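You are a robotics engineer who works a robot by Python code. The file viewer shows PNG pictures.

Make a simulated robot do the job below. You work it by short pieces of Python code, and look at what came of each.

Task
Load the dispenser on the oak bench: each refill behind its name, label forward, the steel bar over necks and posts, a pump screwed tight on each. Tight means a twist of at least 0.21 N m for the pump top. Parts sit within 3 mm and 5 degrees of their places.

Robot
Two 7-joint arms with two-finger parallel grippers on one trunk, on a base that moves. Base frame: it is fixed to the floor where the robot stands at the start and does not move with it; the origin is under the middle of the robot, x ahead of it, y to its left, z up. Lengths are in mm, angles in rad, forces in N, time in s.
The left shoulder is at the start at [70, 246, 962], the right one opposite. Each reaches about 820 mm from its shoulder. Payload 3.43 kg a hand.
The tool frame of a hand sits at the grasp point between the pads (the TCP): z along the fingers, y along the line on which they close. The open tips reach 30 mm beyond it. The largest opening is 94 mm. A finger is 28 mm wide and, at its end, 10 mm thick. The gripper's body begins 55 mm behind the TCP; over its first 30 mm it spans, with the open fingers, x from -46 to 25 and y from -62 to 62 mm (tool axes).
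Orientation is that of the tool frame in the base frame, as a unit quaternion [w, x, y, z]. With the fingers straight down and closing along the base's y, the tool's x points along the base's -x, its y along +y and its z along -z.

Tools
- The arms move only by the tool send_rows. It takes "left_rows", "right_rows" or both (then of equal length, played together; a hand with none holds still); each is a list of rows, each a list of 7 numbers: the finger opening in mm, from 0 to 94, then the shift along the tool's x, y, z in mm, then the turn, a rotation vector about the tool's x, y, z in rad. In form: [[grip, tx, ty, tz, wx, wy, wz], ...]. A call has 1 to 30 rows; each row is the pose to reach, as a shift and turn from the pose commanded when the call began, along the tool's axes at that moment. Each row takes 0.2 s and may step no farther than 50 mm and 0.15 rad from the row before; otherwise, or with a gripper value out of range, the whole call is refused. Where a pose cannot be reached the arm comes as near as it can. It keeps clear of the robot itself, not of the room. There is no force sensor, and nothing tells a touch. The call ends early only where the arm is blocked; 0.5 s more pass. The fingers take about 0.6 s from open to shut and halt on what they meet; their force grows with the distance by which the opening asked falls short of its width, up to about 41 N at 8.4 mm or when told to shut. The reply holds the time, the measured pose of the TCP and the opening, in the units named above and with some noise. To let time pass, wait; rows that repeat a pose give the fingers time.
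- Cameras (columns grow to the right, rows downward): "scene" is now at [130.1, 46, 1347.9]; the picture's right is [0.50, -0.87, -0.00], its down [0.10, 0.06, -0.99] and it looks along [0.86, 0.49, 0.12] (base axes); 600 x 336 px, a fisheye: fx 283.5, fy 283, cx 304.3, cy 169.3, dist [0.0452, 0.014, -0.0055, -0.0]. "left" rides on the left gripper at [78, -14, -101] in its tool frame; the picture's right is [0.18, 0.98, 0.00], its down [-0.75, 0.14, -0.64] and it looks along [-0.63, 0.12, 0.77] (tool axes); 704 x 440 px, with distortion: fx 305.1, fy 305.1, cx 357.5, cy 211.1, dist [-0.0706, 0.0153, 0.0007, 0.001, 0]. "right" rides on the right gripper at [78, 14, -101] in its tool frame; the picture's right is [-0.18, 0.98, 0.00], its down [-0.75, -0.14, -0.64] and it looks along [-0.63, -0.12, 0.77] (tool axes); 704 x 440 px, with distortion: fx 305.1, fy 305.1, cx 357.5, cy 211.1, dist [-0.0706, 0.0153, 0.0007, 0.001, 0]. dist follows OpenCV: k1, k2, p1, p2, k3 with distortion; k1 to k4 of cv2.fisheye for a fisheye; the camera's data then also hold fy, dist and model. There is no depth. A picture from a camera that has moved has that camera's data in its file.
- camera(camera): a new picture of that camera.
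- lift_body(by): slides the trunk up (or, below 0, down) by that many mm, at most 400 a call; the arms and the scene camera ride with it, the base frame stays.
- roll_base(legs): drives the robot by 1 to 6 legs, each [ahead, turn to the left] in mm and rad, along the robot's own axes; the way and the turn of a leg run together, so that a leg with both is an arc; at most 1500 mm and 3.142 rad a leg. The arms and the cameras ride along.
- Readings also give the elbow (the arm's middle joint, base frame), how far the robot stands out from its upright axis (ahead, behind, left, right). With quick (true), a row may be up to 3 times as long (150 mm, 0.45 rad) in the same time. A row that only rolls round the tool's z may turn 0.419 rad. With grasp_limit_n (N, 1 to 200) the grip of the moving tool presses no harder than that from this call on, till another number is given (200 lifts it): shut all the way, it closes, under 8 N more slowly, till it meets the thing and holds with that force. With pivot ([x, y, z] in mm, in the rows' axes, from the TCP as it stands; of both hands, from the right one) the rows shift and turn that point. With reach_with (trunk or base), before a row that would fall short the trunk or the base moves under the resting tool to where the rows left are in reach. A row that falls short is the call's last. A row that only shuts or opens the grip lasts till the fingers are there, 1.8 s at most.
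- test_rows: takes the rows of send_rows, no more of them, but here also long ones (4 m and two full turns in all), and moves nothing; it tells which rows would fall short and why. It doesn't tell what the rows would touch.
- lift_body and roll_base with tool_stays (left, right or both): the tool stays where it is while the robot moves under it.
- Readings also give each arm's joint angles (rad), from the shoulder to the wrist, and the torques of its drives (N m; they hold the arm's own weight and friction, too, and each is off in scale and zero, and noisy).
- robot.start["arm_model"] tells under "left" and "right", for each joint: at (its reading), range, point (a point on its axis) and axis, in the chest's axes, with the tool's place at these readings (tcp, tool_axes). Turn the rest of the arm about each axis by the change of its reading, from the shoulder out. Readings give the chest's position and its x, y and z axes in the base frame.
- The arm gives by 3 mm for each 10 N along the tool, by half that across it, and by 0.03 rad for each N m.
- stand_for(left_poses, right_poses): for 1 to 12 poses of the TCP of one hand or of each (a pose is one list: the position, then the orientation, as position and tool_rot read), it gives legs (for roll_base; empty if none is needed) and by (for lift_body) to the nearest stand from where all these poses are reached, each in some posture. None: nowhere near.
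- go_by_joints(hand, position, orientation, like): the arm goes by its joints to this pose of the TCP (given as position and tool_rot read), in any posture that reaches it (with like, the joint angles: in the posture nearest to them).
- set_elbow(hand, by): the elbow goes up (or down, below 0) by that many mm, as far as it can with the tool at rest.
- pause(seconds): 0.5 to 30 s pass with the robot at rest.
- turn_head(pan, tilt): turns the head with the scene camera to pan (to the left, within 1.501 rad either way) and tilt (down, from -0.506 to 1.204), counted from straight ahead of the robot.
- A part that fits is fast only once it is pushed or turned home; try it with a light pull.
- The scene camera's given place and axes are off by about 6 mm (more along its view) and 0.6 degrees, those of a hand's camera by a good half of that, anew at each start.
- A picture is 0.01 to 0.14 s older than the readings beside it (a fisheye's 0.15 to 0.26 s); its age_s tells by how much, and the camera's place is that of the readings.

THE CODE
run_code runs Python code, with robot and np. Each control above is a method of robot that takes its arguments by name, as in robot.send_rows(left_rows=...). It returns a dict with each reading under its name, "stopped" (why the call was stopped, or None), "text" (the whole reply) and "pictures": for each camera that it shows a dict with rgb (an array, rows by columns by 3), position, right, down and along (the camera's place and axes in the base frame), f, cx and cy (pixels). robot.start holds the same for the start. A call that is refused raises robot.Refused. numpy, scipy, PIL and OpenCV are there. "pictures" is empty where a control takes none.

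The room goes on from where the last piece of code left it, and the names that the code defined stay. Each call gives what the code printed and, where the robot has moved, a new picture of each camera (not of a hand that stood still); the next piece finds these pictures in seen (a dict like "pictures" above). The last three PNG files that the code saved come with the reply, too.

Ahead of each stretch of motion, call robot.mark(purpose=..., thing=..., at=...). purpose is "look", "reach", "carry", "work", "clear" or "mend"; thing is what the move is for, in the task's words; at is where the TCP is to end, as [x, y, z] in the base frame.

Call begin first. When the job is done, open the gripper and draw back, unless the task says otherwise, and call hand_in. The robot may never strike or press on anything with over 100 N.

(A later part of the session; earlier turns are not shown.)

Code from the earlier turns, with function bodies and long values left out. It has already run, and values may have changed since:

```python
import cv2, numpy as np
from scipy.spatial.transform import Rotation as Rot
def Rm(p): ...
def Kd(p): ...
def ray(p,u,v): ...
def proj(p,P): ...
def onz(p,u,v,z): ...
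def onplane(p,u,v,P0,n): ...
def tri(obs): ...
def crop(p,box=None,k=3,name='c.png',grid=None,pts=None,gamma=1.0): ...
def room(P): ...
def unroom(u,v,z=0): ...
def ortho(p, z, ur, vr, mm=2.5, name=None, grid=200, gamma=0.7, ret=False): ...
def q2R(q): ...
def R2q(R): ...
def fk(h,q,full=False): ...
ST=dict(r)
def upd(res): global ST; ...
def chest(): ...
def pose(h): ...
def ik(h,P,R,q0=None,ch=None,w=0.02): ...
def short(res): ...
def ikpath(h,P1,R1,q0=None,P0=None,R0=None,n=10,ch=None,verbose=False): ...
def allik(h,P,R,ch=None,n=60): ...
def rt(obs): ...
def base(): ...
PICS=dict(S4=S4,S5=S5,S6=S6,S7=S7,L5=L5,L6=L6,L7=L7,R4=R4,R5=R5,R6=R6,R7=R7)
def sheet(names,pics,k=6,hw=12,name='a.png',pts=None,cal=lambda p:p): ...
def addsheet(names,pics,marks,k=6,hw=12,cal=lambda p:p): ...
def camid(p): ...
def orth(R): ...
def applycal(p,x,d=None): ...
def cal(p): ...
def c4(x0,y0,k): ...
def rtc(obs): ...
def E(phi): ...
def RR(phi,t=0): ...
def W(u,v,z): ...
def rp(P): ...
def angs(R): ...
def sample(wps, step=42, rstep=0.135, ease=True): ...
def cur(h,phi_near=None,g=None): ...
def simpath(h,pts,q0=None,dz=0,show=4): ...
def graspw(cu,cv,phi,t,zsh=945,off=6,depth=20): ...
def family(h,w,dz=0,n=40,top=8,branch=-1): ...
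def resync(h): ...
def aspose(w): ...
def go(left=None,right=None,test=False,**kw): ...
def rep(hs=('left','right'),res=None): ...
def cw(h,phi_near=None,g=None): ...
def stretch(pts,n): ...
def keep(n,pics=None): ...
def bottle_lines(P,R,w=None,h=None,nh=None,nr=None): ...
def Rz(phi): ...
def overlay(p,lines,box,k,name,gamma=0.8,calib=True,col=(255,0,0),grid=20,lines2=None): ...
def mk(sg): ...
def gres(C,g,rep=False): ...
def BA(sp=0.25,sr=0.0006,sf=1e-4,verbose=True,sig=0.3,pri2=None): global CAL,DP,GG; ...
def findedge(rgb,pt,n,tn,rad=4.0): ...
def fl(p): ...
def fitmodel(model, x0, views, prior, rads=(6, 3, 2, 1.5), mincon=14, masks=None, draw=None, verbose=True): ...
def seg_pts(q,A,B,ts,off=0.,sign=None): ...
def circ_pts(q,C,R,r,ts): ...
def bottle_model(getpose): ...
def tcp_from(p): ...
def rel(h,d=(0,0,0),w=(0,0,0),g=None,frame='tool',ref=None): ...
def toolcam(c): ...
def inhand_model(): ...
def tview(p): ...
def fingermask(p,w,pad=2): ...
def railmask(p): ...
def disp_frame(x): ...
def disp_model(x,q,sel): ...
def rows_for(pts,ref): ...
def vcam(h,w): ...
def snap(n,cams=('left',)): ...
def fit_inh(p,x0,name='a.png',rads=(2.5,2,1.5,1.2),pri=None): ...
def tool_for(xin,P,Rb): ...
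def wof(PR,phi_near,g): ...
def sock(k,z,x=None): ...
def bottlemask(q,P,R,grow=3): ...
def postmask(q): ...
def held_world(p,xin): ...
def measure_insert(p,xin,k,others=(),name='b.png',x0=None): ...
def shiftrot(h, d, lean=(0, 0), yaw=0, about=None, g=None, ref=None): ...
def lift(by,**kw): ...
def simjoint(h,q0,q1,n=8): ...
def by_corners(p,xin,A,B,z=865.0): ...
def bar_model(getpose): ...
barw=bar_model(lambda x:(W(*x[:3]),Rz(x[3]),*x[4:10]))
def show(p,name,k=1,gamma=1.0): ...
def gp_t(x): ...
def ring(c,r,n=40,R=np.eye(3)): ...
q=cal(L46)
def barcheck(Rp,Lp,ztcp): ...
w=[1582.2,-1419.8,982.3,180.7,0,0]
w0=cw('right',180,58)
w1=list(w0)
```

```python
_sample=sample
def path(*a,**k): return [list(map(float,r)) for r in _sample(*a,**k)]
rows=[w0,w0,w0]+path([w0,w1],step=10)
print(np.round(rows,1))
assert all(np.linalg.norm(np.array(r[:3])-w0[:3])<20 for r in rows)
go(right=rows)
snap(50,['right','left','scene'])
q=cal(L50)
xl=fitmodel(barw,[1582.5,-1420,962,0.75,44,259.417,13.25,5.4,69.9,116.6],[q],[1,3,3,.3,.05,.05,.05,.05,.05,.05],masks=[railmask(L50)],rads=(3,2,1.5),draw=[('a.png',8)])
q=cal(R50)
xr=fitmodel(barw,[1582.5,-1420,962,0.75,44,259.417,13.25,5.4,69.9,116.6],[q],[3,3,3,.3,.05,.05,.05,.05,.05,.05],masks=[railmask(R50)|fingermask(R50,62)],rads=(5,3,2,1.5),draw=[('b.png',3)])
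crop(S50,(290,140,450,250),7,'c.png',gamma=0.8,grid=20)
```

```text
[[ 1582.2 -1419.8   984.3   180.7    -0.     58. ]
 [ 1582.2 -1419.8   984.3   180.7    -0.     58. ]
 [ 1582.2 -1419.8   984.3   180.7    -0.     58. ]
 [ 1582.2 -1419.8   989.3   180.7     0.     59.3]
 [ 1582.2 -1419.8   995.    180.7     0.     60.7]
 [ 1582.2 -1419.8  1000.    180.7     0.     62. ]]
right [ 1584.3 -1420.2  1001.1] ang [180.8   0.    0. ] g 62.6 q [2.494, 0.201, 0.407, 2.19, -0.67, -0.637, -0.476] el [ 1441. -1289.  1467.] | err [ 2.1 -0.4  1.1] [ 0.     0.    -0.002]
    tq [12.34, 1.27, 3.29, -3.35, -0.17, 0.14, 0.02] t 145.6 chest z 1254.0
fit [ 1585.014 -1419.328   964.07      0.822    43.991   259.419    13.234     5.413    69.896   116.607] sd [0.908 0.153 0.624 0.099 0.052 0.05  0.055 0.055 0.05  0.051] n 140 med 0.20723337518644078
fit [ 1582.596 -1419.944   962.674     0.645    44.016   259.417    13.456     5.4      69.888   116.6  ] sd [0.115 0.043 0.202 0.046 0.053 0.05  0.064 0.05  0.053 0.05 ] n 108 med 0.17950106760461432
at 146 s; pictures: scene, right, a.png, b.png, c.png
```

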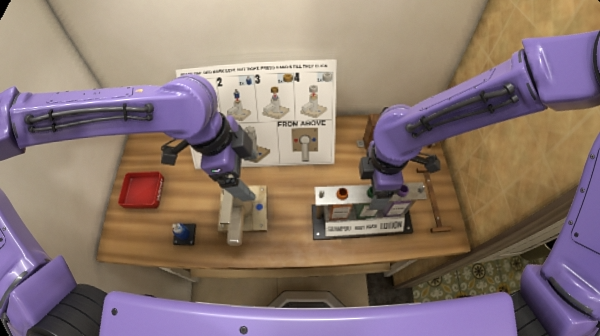

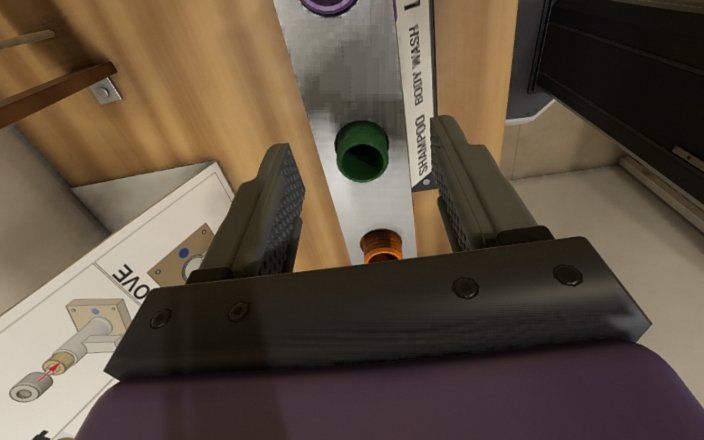

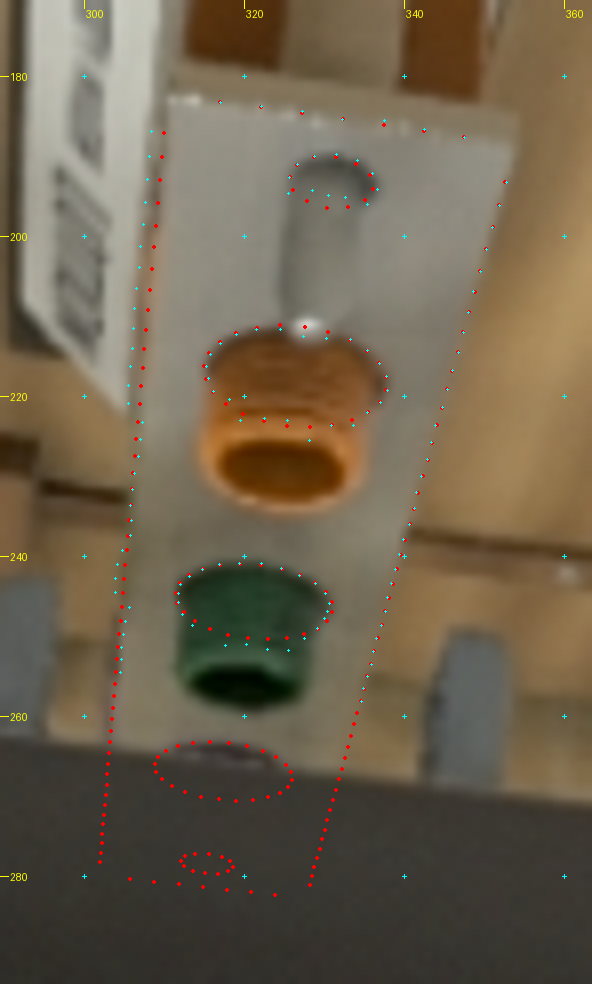

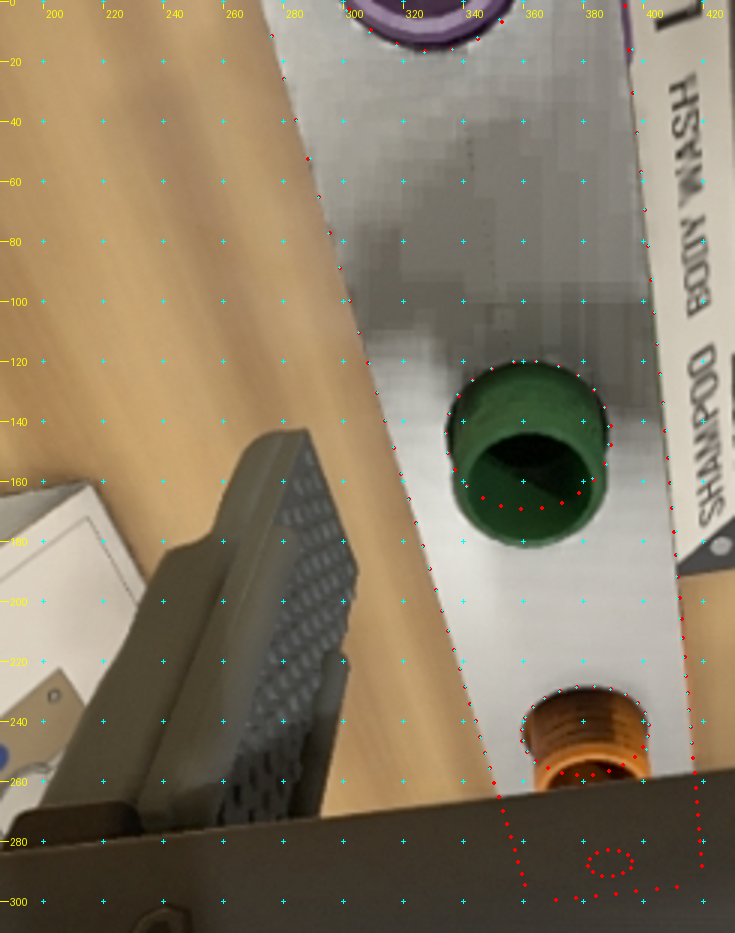

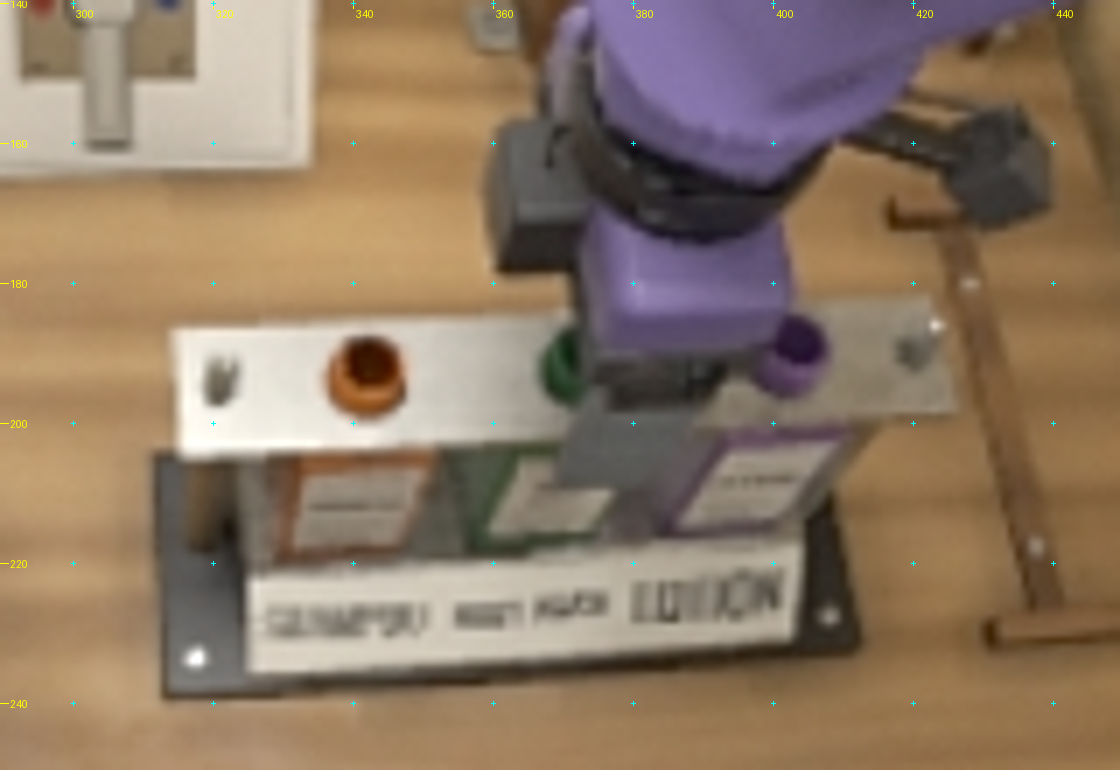

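```python
print([k for k in PICS.keys()])
Pm=W(1433,-1660,950)
for k,p in PICS.items():
    try:
        q=cal(p); uv=proj(q,Pm)[0]; d=np.linalg.norm(q['position']-Pm); H,Wd=p['rgb'].shape[:2]
        if (Pm-q['position'])@q['along']>0 and 0<uv[0]<Wd and 0<uv[1]<H and d<750: print(k,np.round(uv),round(d),np.round(rp(q['position'])))
    except Exception as e: pass
```

```text
['S4', 'S5', 'S6', 'S7', 'L5', 'L6', 'L7', 'R4', 'R5', 'R6', 'R7', 'S8', 'L8', 'R8', 'S9', 'L9', 'R9', 'L10', 'L11', 'S12', 'L12', 'R12', 'S13', 'L13', 'R13', 'S14', 'L14', 'R14', 'L15', 'L16', 'L17', 'S18', 'L18', 'L19', 'L20', 'L21', 'L22', 'S23', 'L23', 'R23', 'L24', 'L25', 'S26', 'L26', 'L27', 'L28', 'L29', 'L30', 'S31', 'L31', 'S32', 'L32', 'R32', 'L33', 'L34', 'L35', 'S36', 'L36', 'L37', 'L38', 'L39', 'S40', 'L40', 'R40', 'R41', 'S42', 'L42', 'R42', 'R43', 'R44', 'R45', 'S46', 'L46', 'R46', 'L47', 'R47', 'L48', 'R48', 'L49', 'R49', 'S50', 'L50', 'R50']
R6 [338. 334.] 456 [ 1547. -1272.  1161.]
R7 [315. 288.] 367 [ 1544. -1381.  1161.]
R8 [430. 200.] 350 [ 1389. -1439.  1218.]
R9 [430. 200.] 350 [ 1389. -1439.  1218.]
R12 [429. 200.] 350 [ 1389. -1439.  1218.]
L13 [446. 188.] 602 [ 1830. -1406.  1324.]
R13 [429. 200.] 350 [ 1389. -1439.  1218.]
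R14 [429. 200.] 350 [ 1389. -1439.  1218.]
L18 [125. 262.] 431 [ 1639. -1313.  1100.]
L19 [121. 271.] 420 [ 1634. -1317.  1086.]
L20 [120. 274.] 423 [ 1635. -1313.  1083.]
L21 [116. 281.] 420 [ 1637. -1314.  1074.]
L22 [105. 302.] 414 [ 1637. -1314.  1050.]
L23 [138. 253.] 442 [ 1634. -1303.  1115.]
R23 [430. 201.] 350 [ 1389. -1439.  1217.]
L26 [460. 233.] 591 [ 1779. -1393.  1349.]
L27 [604. 272.] 340 [ 1592. -1405.  1110.]
L28 [614. 279.] 333 [ 1588. -1406.  1100.]
L29 [615. 278.] 333 [ 1587. -1405.  1100.]
L30 [622. 288.] 331 [ 1589. -1404.  1091.]
L31 [643. 317.] 322 [ 1590. -1404.  1066.]
R32 [435. 223.] 324 [ 1390. -1438.  1182.]
L36 [509. 227.] 447 [ 1660. -1405.  1238.]
L37 [560. 317.] 377 [ 1660. -1402.  1106.]
L38 [561. 322.] 373 [ 1659. -1405.  1100.]
L39 [566. 331.] 369 [ 1659. -1405.  1091.]
L40 [440. 293.] 614 [ 1950. -1404.  1160.]
R40 [428. 198.] 353 [ 1389. -1439.  1222.]
R41 [500. 429.] 288 [ 1374. -1384.  1011.]
L42 [440. 292.] 614 [ 1951. -1404.  1159.]
R42 [500. 429.] 288 [ 1374. -1384.  1011.]
L46 [440. 292.] 614 [ 1951. -1404.  1159.]
L47 [440. 292.] 614 [ 1951. -1404.  1159.]
L48 [440. 292.] 614 [ 1951. -1404.  1159.]
L49 [440. 292.] 615 [ 1951. -1404.  1160.]
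L50 [441. 292.] 616 [ 1952. -1403.  1159.]
at 146 s; pictures: none, as the robot has not moved
```

```python
def cropat(p,Pm,rx,ry,k,name,gamma=0.55,grid=10):
    uv=proj(cal(p),Pm)[0]; return crop(p,(uv[0]-rx,uv[1]-ry,uv[0]+rx,uv[1]+ry),k,name,grid=grid,gamma=gamma)
cropat(R32,W(1433,-1660,930),110,75,6,'a.png')
cropat(L28,W(1450,-1660,930),90,90,6,'b.png')
cropat(L37,W(1450,-1660,930),90,90,6,'c.png');
```

```text
at 146 s; pictures: a.png, b.png, c.png
```

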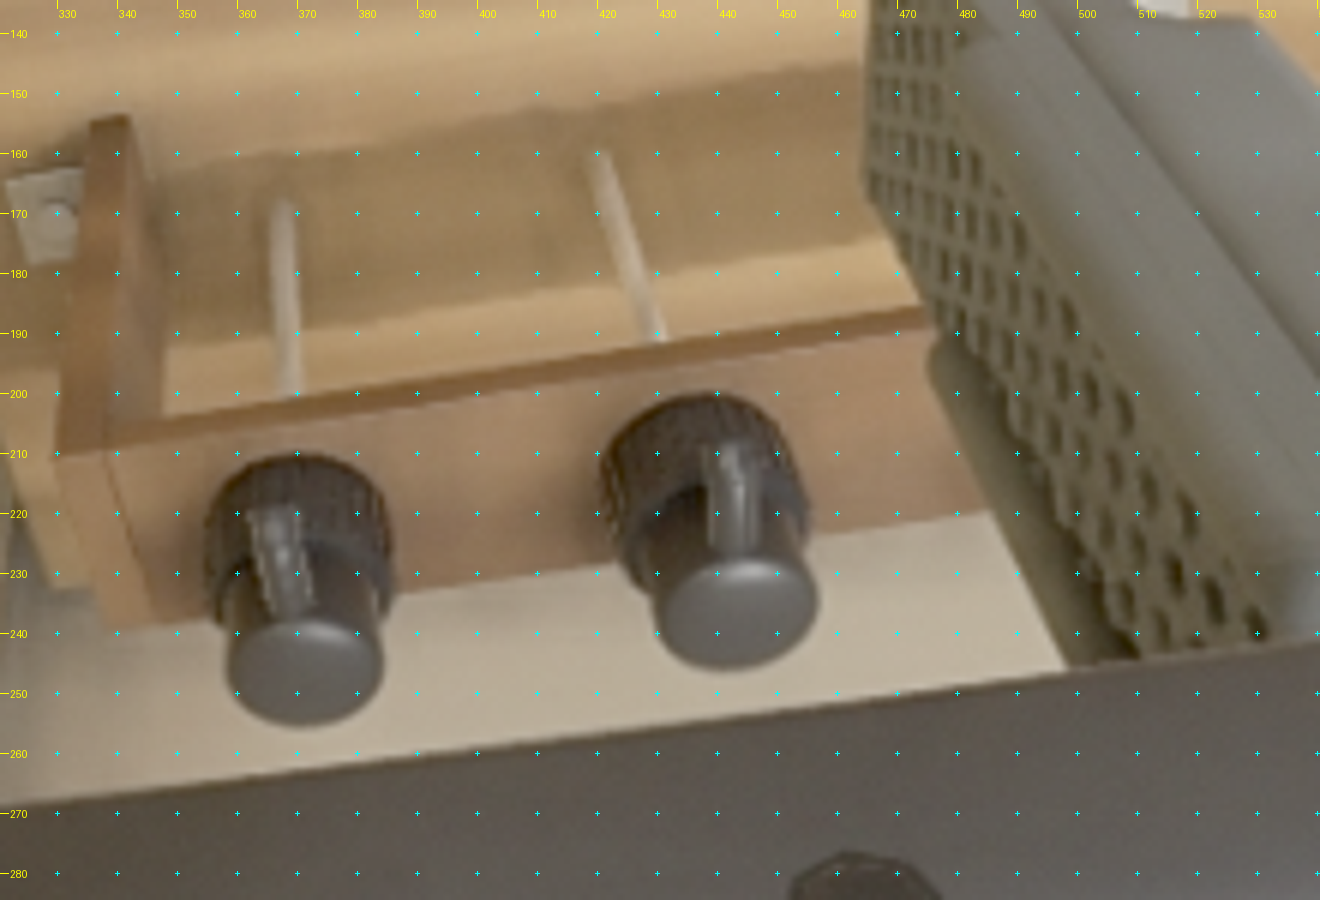

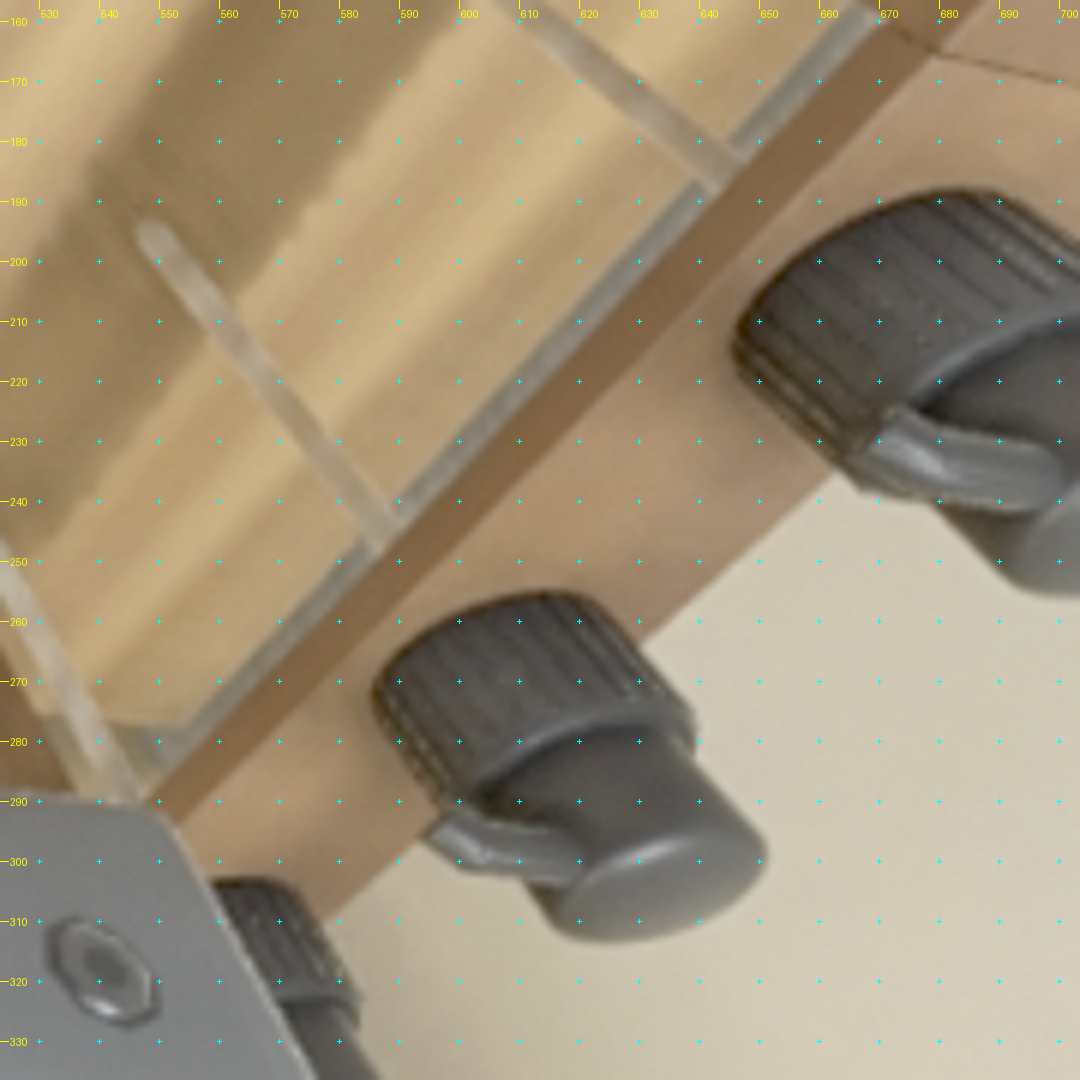

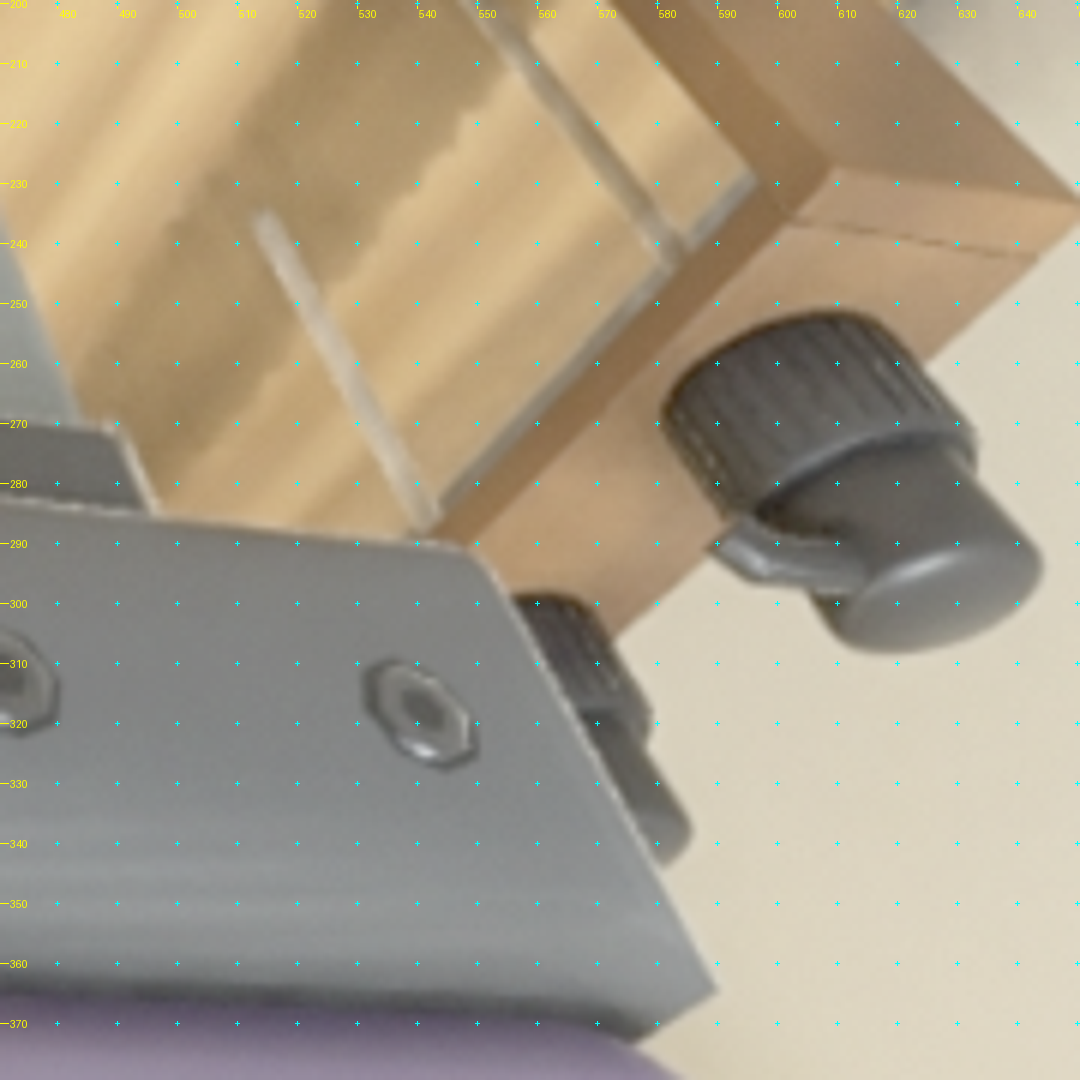

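```python
print(rtc([(R32,441,237),(L28,633.5,304.5)]), rtc([(R32,420.3,160),(L28,548.5,194.5),(L37,514,235)]))
print(rtc([(R32,442.5,208.5),(L28,597.5,293)]))
def pump_model(getpose,parts='cht'):
    def m(x,q,sel):
        P,R,rc,hc,rh,ht,Lt,rt=getpose(x); out=[]
        c=R.T@(q['position']-P); a=np.arctan2(c[1],c[0]); d=np.hypot(c[0],c[1])
        def side(r,z0,z1,n):
            b=np.arccos(min(r/d,1))
            for s_ in(-1,1):
                e=r*np.array([np.cos(a+s_*b),np.sin(a+s_*b),0])
                out.append(seg_pts(q,P+R@(e+[0,0,z0]),P+R@(e+[0,0,z1]),np.linspace(0,1,n)))
        if 'c' in parts:
            side(rc,2,hc-3,6); out.append(circ_pts(q,P,R,rc,a+np.linspace(-1.25,1.25,16)))
        if 'h' in parts:
            side(rh,ht-8,ht-3,3); out.append(circ_pts(q,P+R[:,2]*(ht-0.8),R,rh-0.4,a+np.pi+np.linspace(-1.4,1.4,14)))
        if 't' in parts:
            side(rt,-Lt+3,-Lt+50,8); out.append(circ_pts(q,P-R[:,2]*Lt,R,rt,a+np.linspace(-.2,.2,2)))
        return np.concatenate([o[0] for o in out]),np.concatenate([o[1] for o in out]),1
    return m
def gp_w(x): return (W(*x[:3]),Rz(0),*x[3:9])
pumpw=pump_model(gp_w)
```

```text
(array([ 1434.372, -1656.229,   975.778]), [array([0.4, 0.7]), array([-1.2, -0.4])]) (array([ 1436.744, -1652.965,   838.169]), [array([0.1, 0.4]), array([-0.4, -0.4]), array([-0.1,  0.3])])
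(array([ 1436.517, -1624.551,   970.37 ]), [array([0.2, 0.3]), array([-0.4, -0.1])])
at 146 s; pictures: none, as the robot has not moved
```

```python
def gp_w(x):
    R=Rot.from_rotvec(np.radians(W(-x[10],x[9],0))).as_matrix()@Rz(0)
    return (W(*x[:3]),R,*x[3:9])
pumpw=pump_model(gp_w)
V=[cal(p) for p in(R32,L28,L30,R40)]
xp0=[1435,-1655,931,15.5,22,12,46,93,2.2,0,0]
pr=[4,4,4,2,.1,2,4,6,1,2,2]
xp1=fitmodel(pumpw,xp0,V,pr,rads=(5,3,2,1.5),mincon=8,draw=[('a.png',8),('b.png',7),(None,0),(None,0)])
```

```text
fit [ 1436.387 -1653.59    928.141    16.033    22.       12.839    51.034    88.589     2.336    -0.241    -0.558] sd [0.069 0.143 0.266 0.13  0.1   0.082 0.279 0.507 0.097 0.077 0.166] n 262 med 0.3959187154817829
at 146 s; pictures: a.png, b.png
```

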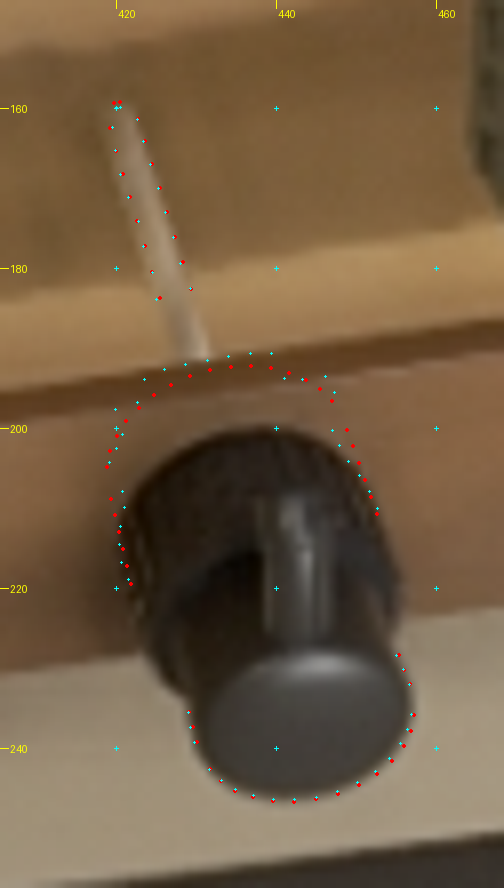

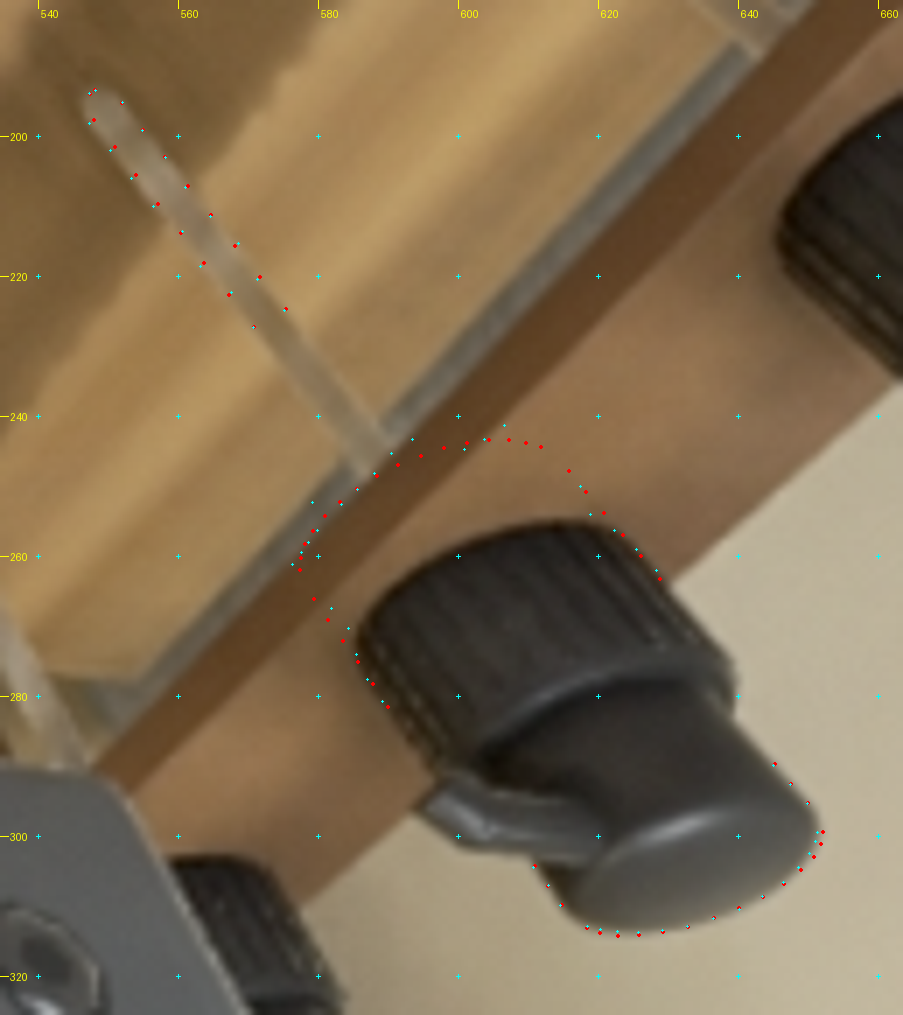

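```python
xp0=[1436,-1654,940.5,16,19,12.8,38.5,101,2.3,0,0]
xp1=fitmodel(pumpw,xp0,V,pr,rads=(3,2,1.5),mincon=8,draw=[(None,0),(None,0),(None,0),(None,0)])
def pumplines(x,gp=gp_w):
    P,R,rc,hc,rh,ht,Lt,rt=gp(x)
    return [ring(P,rc,R=R),ring(P+R[:,2]*hc,rc,R=R),ring(P+R[:,2]*hc,rh,R=R),ring(P+R[:,2]*ht,rh,R=R),np.array([P,P-R[:,2]*Lt])]
overlay(L28,pumplines(xp1),(570,240,670,325),10,'a.png',gamma=0.55)
overlay(R32,pumplines(xp1),(410,185,470,255),12,'b.png',gamma=0.55)
pr2=[4,4,1,.05,.05,.05,.05,.3,.05,1,1]
x=xp1.copy(); x[0]=1366; xp2=fitmodel(pumpw,x,[cal(p) for p in(R32,R40,R8)],pr2,rads=(5,3,2,1.5),mincon=8,draw=[('c.png',6),(None,0),(None,0)])
x=xp1.copy(); x[0]=1506; xp3=fitmodel(pumpw,x,[cal(p) for p in(L37,L38,L36)],pr2,rads=(5,3,2,1.5),mincon=8)
```

```text
fit [ 1436.342 -1653.785   941.141    16.191    19.       12.842    38.018   101.69      2.328    -0.227    -0.491] sd [0.062 0.117 0.125 0.068 0.1   0.083 0.16  0.471 0.092 0.073 0.158] n 275 med 0.25912919218226205
fit [ 1365.505 -1665.498   929.912    17.376    19.       13.651    38.026   101.706     2.347    -0.451    -1.618] sd [0.149 1.171 1.384 0.172 0.05  0.193 0.052 0.301 0.058 0.125 0.412] n 209 med 0.37140847410933125
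fit [ 1504.802 -1654.352   940.16     16.213    19.       12.879    38.031   101.937     2.297    -0.44     -0.679] sd [0.213 0.338 0.254 0.057 0.05  0.079 0.053 0.769 0.076 0.245 0.382] n 209 med 0.3559300935798612
at 146 s; pictures: a.png, b.png, c.png
```

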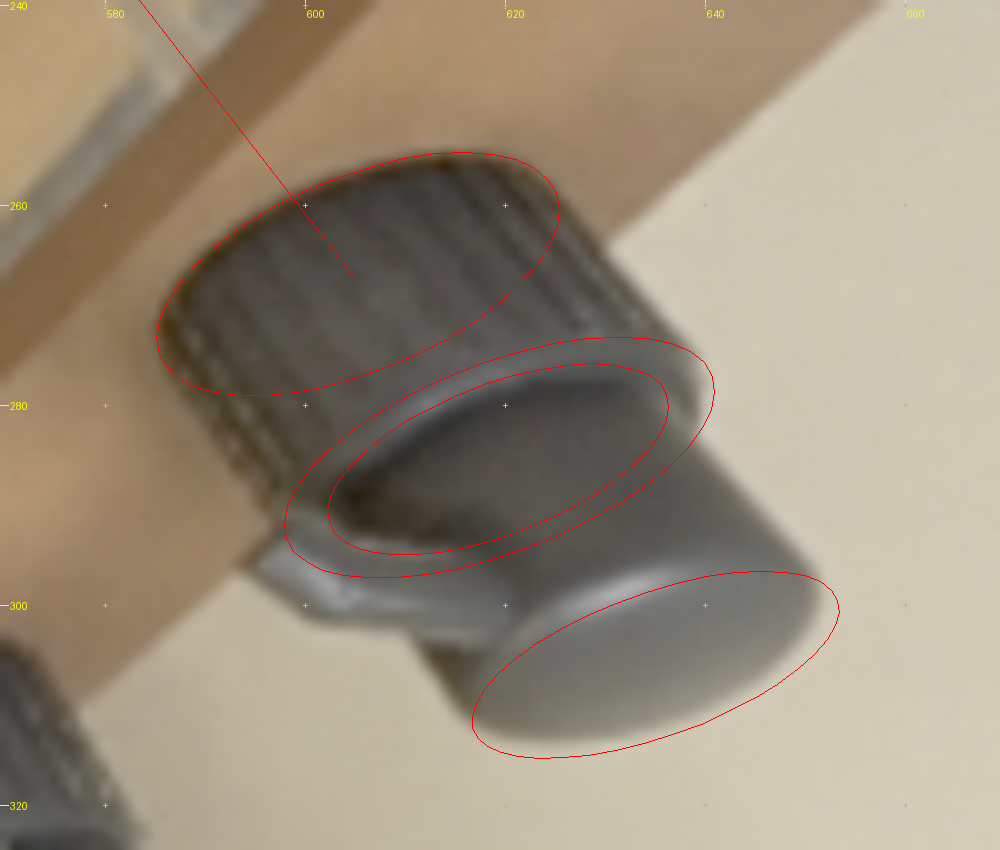

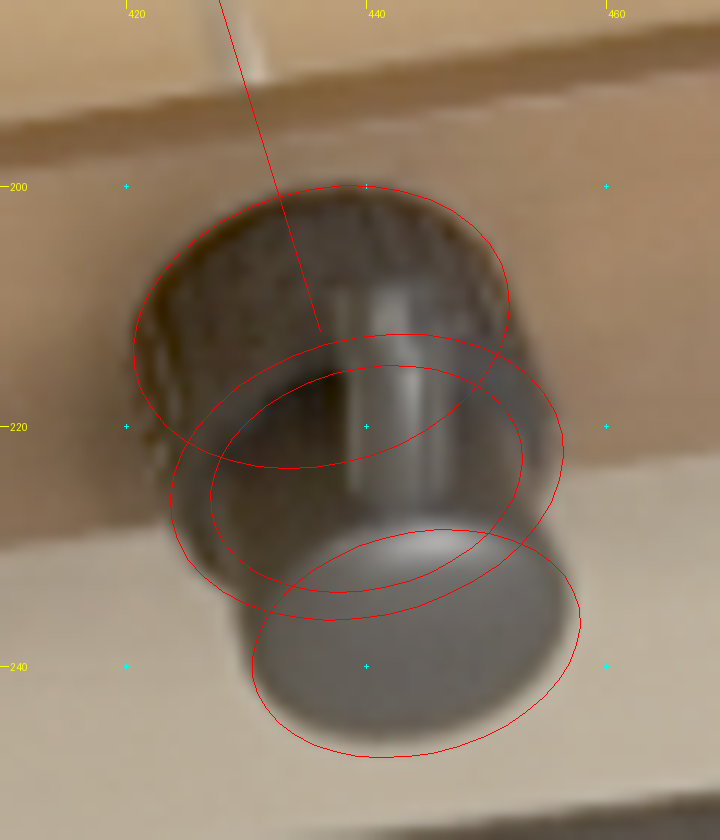

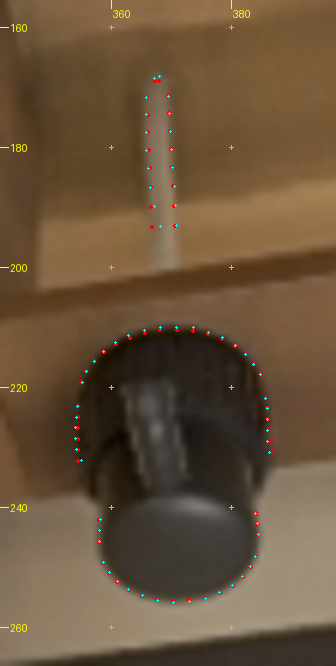

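```python
w0=cw('right',180,62)
wps=[w0,[1581,-1425,1030,178,0,60],[1545,-1530,1052,135,0,55],[1507,-1645,1040,92,0,50],[1505.3,-1654,1018,90,0,50]]
s=path(wps,step=42,rstep=0.135); print(np.round(s))
go(right=s,test=True); q1=simpath('right',s)
s2=path([wps[-1],[1505,-1654,974,90,0,0]])+path([[1505,-1654,974,90,0,0],[1505,-1654,1090,90,0,0],[1506,-1620,1128,120,0,0],[1512,-1430,1135,320,0,0],[1512,-1421,1125,330,0,0],[1512,-1421,1000,330,0,0]])
q2=simpath('right',s2,q0=q1)
for j in robot.start['arm_model']['right']['joints'] if 'joints' in robot.start['arm_model']['right'] else []: print(j['range'])
```

```text
[[ 1582. -1422.  1021.   179.     0.    61.]
 [ 1577. -1437.  1038.   172.     0.    59.]
 [ 1572. -1454.  1044.   165.     0.    58.]
 [ 1565. -1473.  1048.   158.     0.    57.]
 [ 1559. -1491.  1050.   150.     0.    56.]
 [ 1552. -1510.  1051.   143.     0.    56.]
 [ 1546. -1528.  1052.   136.     0.    55.]
 [ 1539. -1547.  1052.   128.     0.    54.]
 [ 1533. -1565.  1051.   121.     0.    53.]
 [ 1526. -1583.  1050.   114.     0.    52.]
 [ 1519. -1602.  1048.   106.     0.    51.]
 [ 1513. -1623.  1045.    99.     0.    50.]
 [ 1507. -1647.  1038.    91.     0.    50.]
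 [ 1505. -1654.  1018.    90.     0.    50.]]
every row is in reach
   [ 1565. -1473.  1048.   158.     0.] [ 2.55  0.23  0.37  2.03 -0.41 -0.83 -0.3 ] err 0.0 0.0 el [ 1433. -1276.  1475.]
   [ 1539. -1547.  1052.   128.     0.] [ 2.44  0.16  0.29  1.73 -0.19 -0.94 -0.02] err 0.0 0.0 el [ 1449. -1303.  1455.]
   [ 1513. -1623.  1045.    99.     0.] [ 2.24  0.09  0.2   1.35  0.03 -1.09  0.33] err 0.0 0.0 el [ 1467. -1341.  1412.]
   [ 1505. -1654.  1018.    90.     0.] [ 2.09  0.06  0.18  1.14  0.08 -1.14  0.44] err 0.0 0.0 el [ 1473. -1363.  1372.]
   [ 1505. -1654.  1037.    90.     0.] [ 2.13  0.07  0.19  1.14  0.09 -1.18  0.45] err 0.0 0.0 el [ 1472. -1358.  1382.]
   [ 1506. -1631.  1124.   110.     0.] [ 2.35  0.15  0.27  1.28  0.04 -1.32  0.21] err 0.0 0.0 el [ 1453. -1322.  1435.]
   [ 1507. -1598.  1130.   141.     0.] [ 2.43  0.27  0.37  1.46 -0.13 -1.29 -0.21] err 0.0 0.0 el [ 1421. -1300.  1449.]
   [ 1508. -1567.  1132.   172.     0.] [ 2.48  0.41  0.46  1.62 -0.3  -1.3  -0.61] err 0.0 0.0 el [ 1386. -1282.  1451.]
   [ 1509. -1538.  1133.   203.     0.] [ 2.5   0.55  0.55  1.76 -0.44 -1.35 -0.99] err 0.0 0.0 el [ 1352. -1266.  1443.]
   [ 1510. -1509.  1134.   234.     0.] [ 2.5   0.69  0.64  1.88 -0.55 -1.43 -1.39] err 0.0 0.0 el [ 1320. -1252.  1428.]
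   [ 1511. -1481.  1135.   265.     0.] [ 2.48  0.81  0.73  2.   -0.62 -1.52 -1.79] err 0.0 0.0 el [ 1293. -1239.  1409.]
   [ 1512. -1453.  1135.   295.     0.] [ 2.45  0.93  0.82  2.11 -0.67 -1.61 -2.21] err 0.0 0.0 el [ 1271. -1227.  1388.]
   [ 1512. -1424.  1132.   326.     0.] [ 2.41  1.04  0.89  2.22 -0.69 -1.69 -2.64] err 0.0 0.0 el [ 1253. -1215.  1366.]
   [ 1512. -1421.  1000.   330.     0.] [ 2.09  1.01  0.81  2.23 -1.15 -1.38 -2.72] err 0.0 0.0 el [ 1255. -1248.  1321.]
at 146 s; pictures: scene
```

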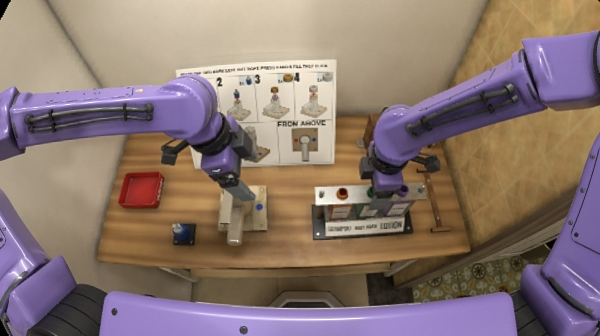

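```python
rows=[[62,0,0,0,0,0,0.3*i] for i in range(1,21)]
print(robot.test_rows(right_rows=rows)['text'])
w=cw('right',180,62)
pts=[[*w[:3],w[3]-5*i,0,62] for i in range(1,70)]
simpath('right',pts,show=6);
print('family at LOTION neck'); family('right',[1512,-1421,1000,90,0,0],n=60,top=14)
```

```text
right hand would fall short: row 16, 17, 18, 19, 20 (row 16: the arm would meet the robot's body; short by 1.0 mm and 0.297 rad; another posture of the arm reaches the last pose; with reach_with the robot looks for a place from which the rows are in reach)
   [ 1582. -1420.  1000.   151.     0.] [ 2.54  0.09  0.35  2.19 -0.48 -0.55 -0.14] err 0.0 0.0 el [ 1473. -1284.  1477.]
   [ 1582. -1420.  1000.   121.     0.] [ 2.57 -0.01  0.31  2.19 -0.26 -0.49  0.17] err 0.0 0.0 el [ 1501. -1277.  1483.]
   [ 1582. -1420.  1000.    91.     0.] [ 2.6  -0.1   0.27  2.19 -0.02 -0.47  0.49] err 0.0 0.0 el [ 1527. -1271.  1486.]
   [ 1582. -1420.  1000.    61.     0.] [ 2.62 -0.19  0.24  2.19  0.21 -0.47  0.81] err 0.0 0.0 el [ 1551. -1265.  1486.]
   [ 1582. -1420.  1000.    31.     0.] [ 2.65 -0.27  0.22  2.19  0.45 -0.49  1.15] err 0.0 0.0 el [ 1574. -1258.  1484.]
   [ 1582. -1420.  1000.     1.     0.] [ 2.66 -0.36  0.19  2.19  0.66 -0.52  1.51] err 0.0 0.0 el [ 1597. -1251.  1480.]
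   [ 1582. -1420.  1000.   -29.     0.] [ 2.67 -0.38  0.18  2.19  0.71 -0.54  2.  ] err 0.0 0.0 el [ 1603. -1249.  1478.]
   [ 1582. -1420.  1000.   -59.     0.] [ 2.67 -0.38  0.18  2.19  0.71 -0.54  2.53] err 0.0 0.0 el [ 1603. -1249.  1478.]
   [ 1582. -1420.  1000.   -89.     0.] [ 2.67 -0.38  0.17  2.2   0.77 -0.53  2.98] err 1.4 0.018 el [ 1603. -1249.  1478.]
   [ 1582. -1420.  1000.  -119.     0.] [ 2.67 -0.38  0.14  2.29  1.2  -0.44  2.98] err 12.2 0.139 el [ 1602. -1249.  1479.]
   [ 1582. -1420.  1000.  -149.     0.] [ 2.65 -0.27  0.21  2.37  1.57 -0.17  2.98] err 21.2 0.222 el [ 1574. -1257.  1485.]
   [ 1582. -1420.  1000.  -164.     0.] [2.46 0.28 0.44 2.19 2.01 0.7  2.14] err 0.0 0.0 el [ 1421. -1293.  1456.]
family at LOTION neck
    [ 2.62 -0.38 -0.04  2.23  0.94 -0.58 -0.45] [ 1596. -1261.  1473.]
    [ 2.62 -0.32 -0.02  2.23  0.82 -0.54 -0.38] [ 1581. -1263.  1478.]
    [ 2.61 -0.04  0.08  2.23  0.1  -0.44  0.17] [ 1503. -1269.  1489.]
    [ 2.61  0.06  0.11  2.23 -0.17 -0.46  0.41] [ 1475. -1270.  1488.]
    [ 2.6   0.1   0.12  2.23 -0.27 -0.47  0.5 ] [ 1464. -1270.  1486.]
    [ 2.59  0.18  0.15  2.23 -0.44 -0.51  0.66] [ 1442. -1271.  1482.]
    [ 2.16  0.97  0.72  2.23 -1.14 -1.31  1.44] [ 1262. -1251.  1336.]
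    [ 0.85  1.09  2.13  2.23 -1.18 -2.07  1.7 ] [ 1246. -1217.  1162.]
    [ 0.87  1.09  2.11  2.23 -1.18 -2.06  1.7 ] [ 1246. -1218.  1164.]
    [ 1.78  1.12  1.14  2.23 -1.18 -1.58  1.54] [ 1242. -1240.  1273.]
    [ 1.77  1.12  1.15  2.23 -1.18 -1.59  1.54] [ 1242. -1239.  1272.]
    [ 1.03  1.13  1.94  2.23 -1.19 -1.96  1.66] [ 1241. -1222.  1186.]
    [ 1.16  1.14  1.8   2.23 -1.19 -1.89  1.64] [ 1239. -1226.  1202.]
    [ 1.28  1.15  1.67  2.23 -1.19 -1.83  1.62] [ 1238. -1228.  1215.]
at 146 s; pictures: scene
```

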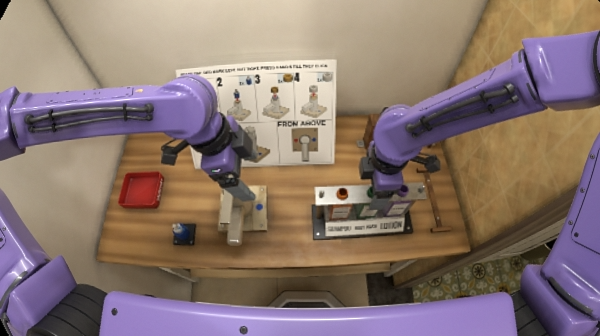

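```python
robot.mark(purpose='reach',thing='pump',at=list(W(1505.3,-1654,974)))
assert len(s)<20 and abs(s[-1][2]-1018)<1
go(right=s)
snap(51,['right','scene'])
show(R51,'r51.png',2,0.7)
```

```text
right [ 1506.9 -1653.3  1019.4] ang [90.1  0.2 -0.1] g 50.5 q [2.098, 0.051, 0.164, 1.145, 0.105, -1.131, 0.428] el [ 1476. -1364.  1377.] | err [1.6 0.7 1.4] [ 0.001 -0.003 -0.002]
    tq [21.42, 0.7, 1.9, -5.86, -0.16, 0.1, 0.05] t 149.2 chest z 1255.6
at 149 s; pictures: scene, right, r51.png
```

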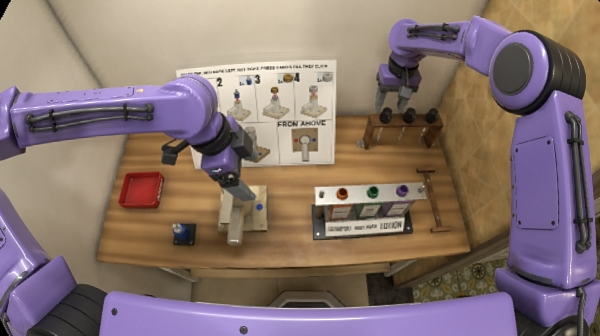

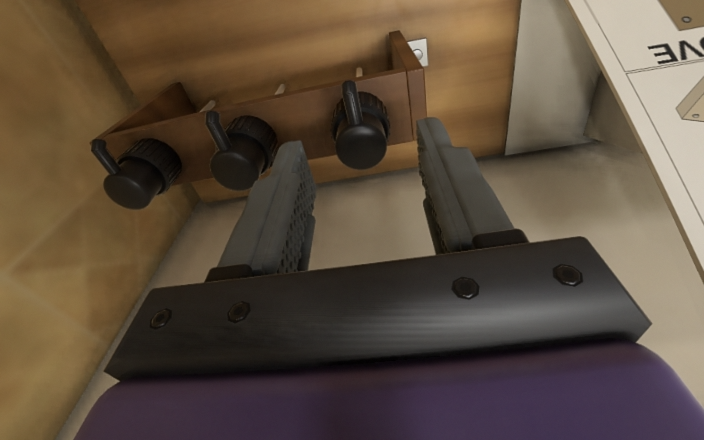

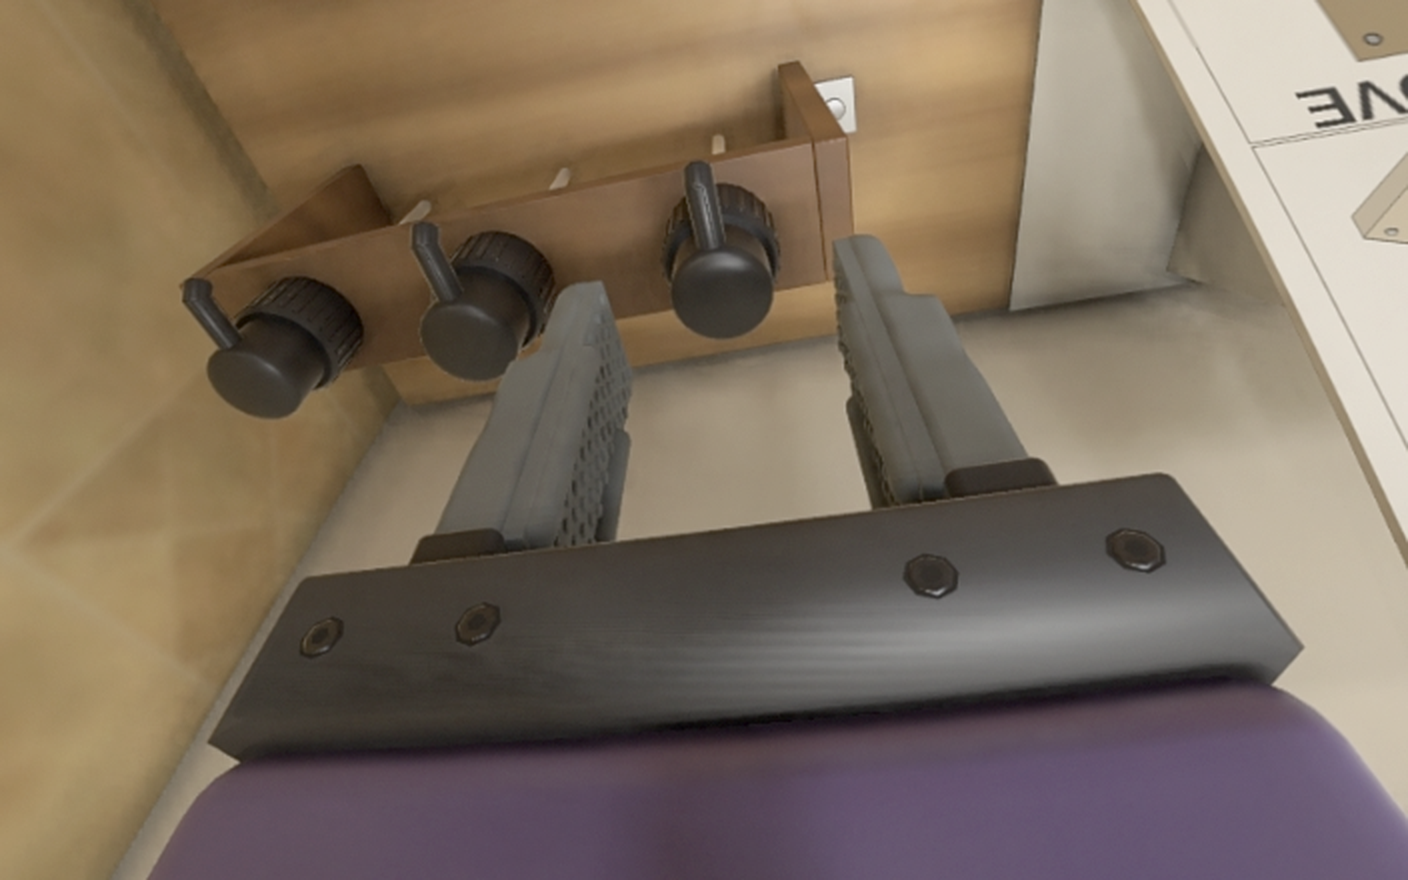

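```python
crop(R51,(320,60,410,180),9,'a.png',gamma=0.5,grid=10)
crop(R51,(85,95,290,215),6,'b.png',gamma=0.5,grid=10)
crop(S50 if False else S51,(300,165,440,245),8,'c.png',gamma=0.8)
```

```text
at 149 s; pictures: a.png, b.png, c.png
```

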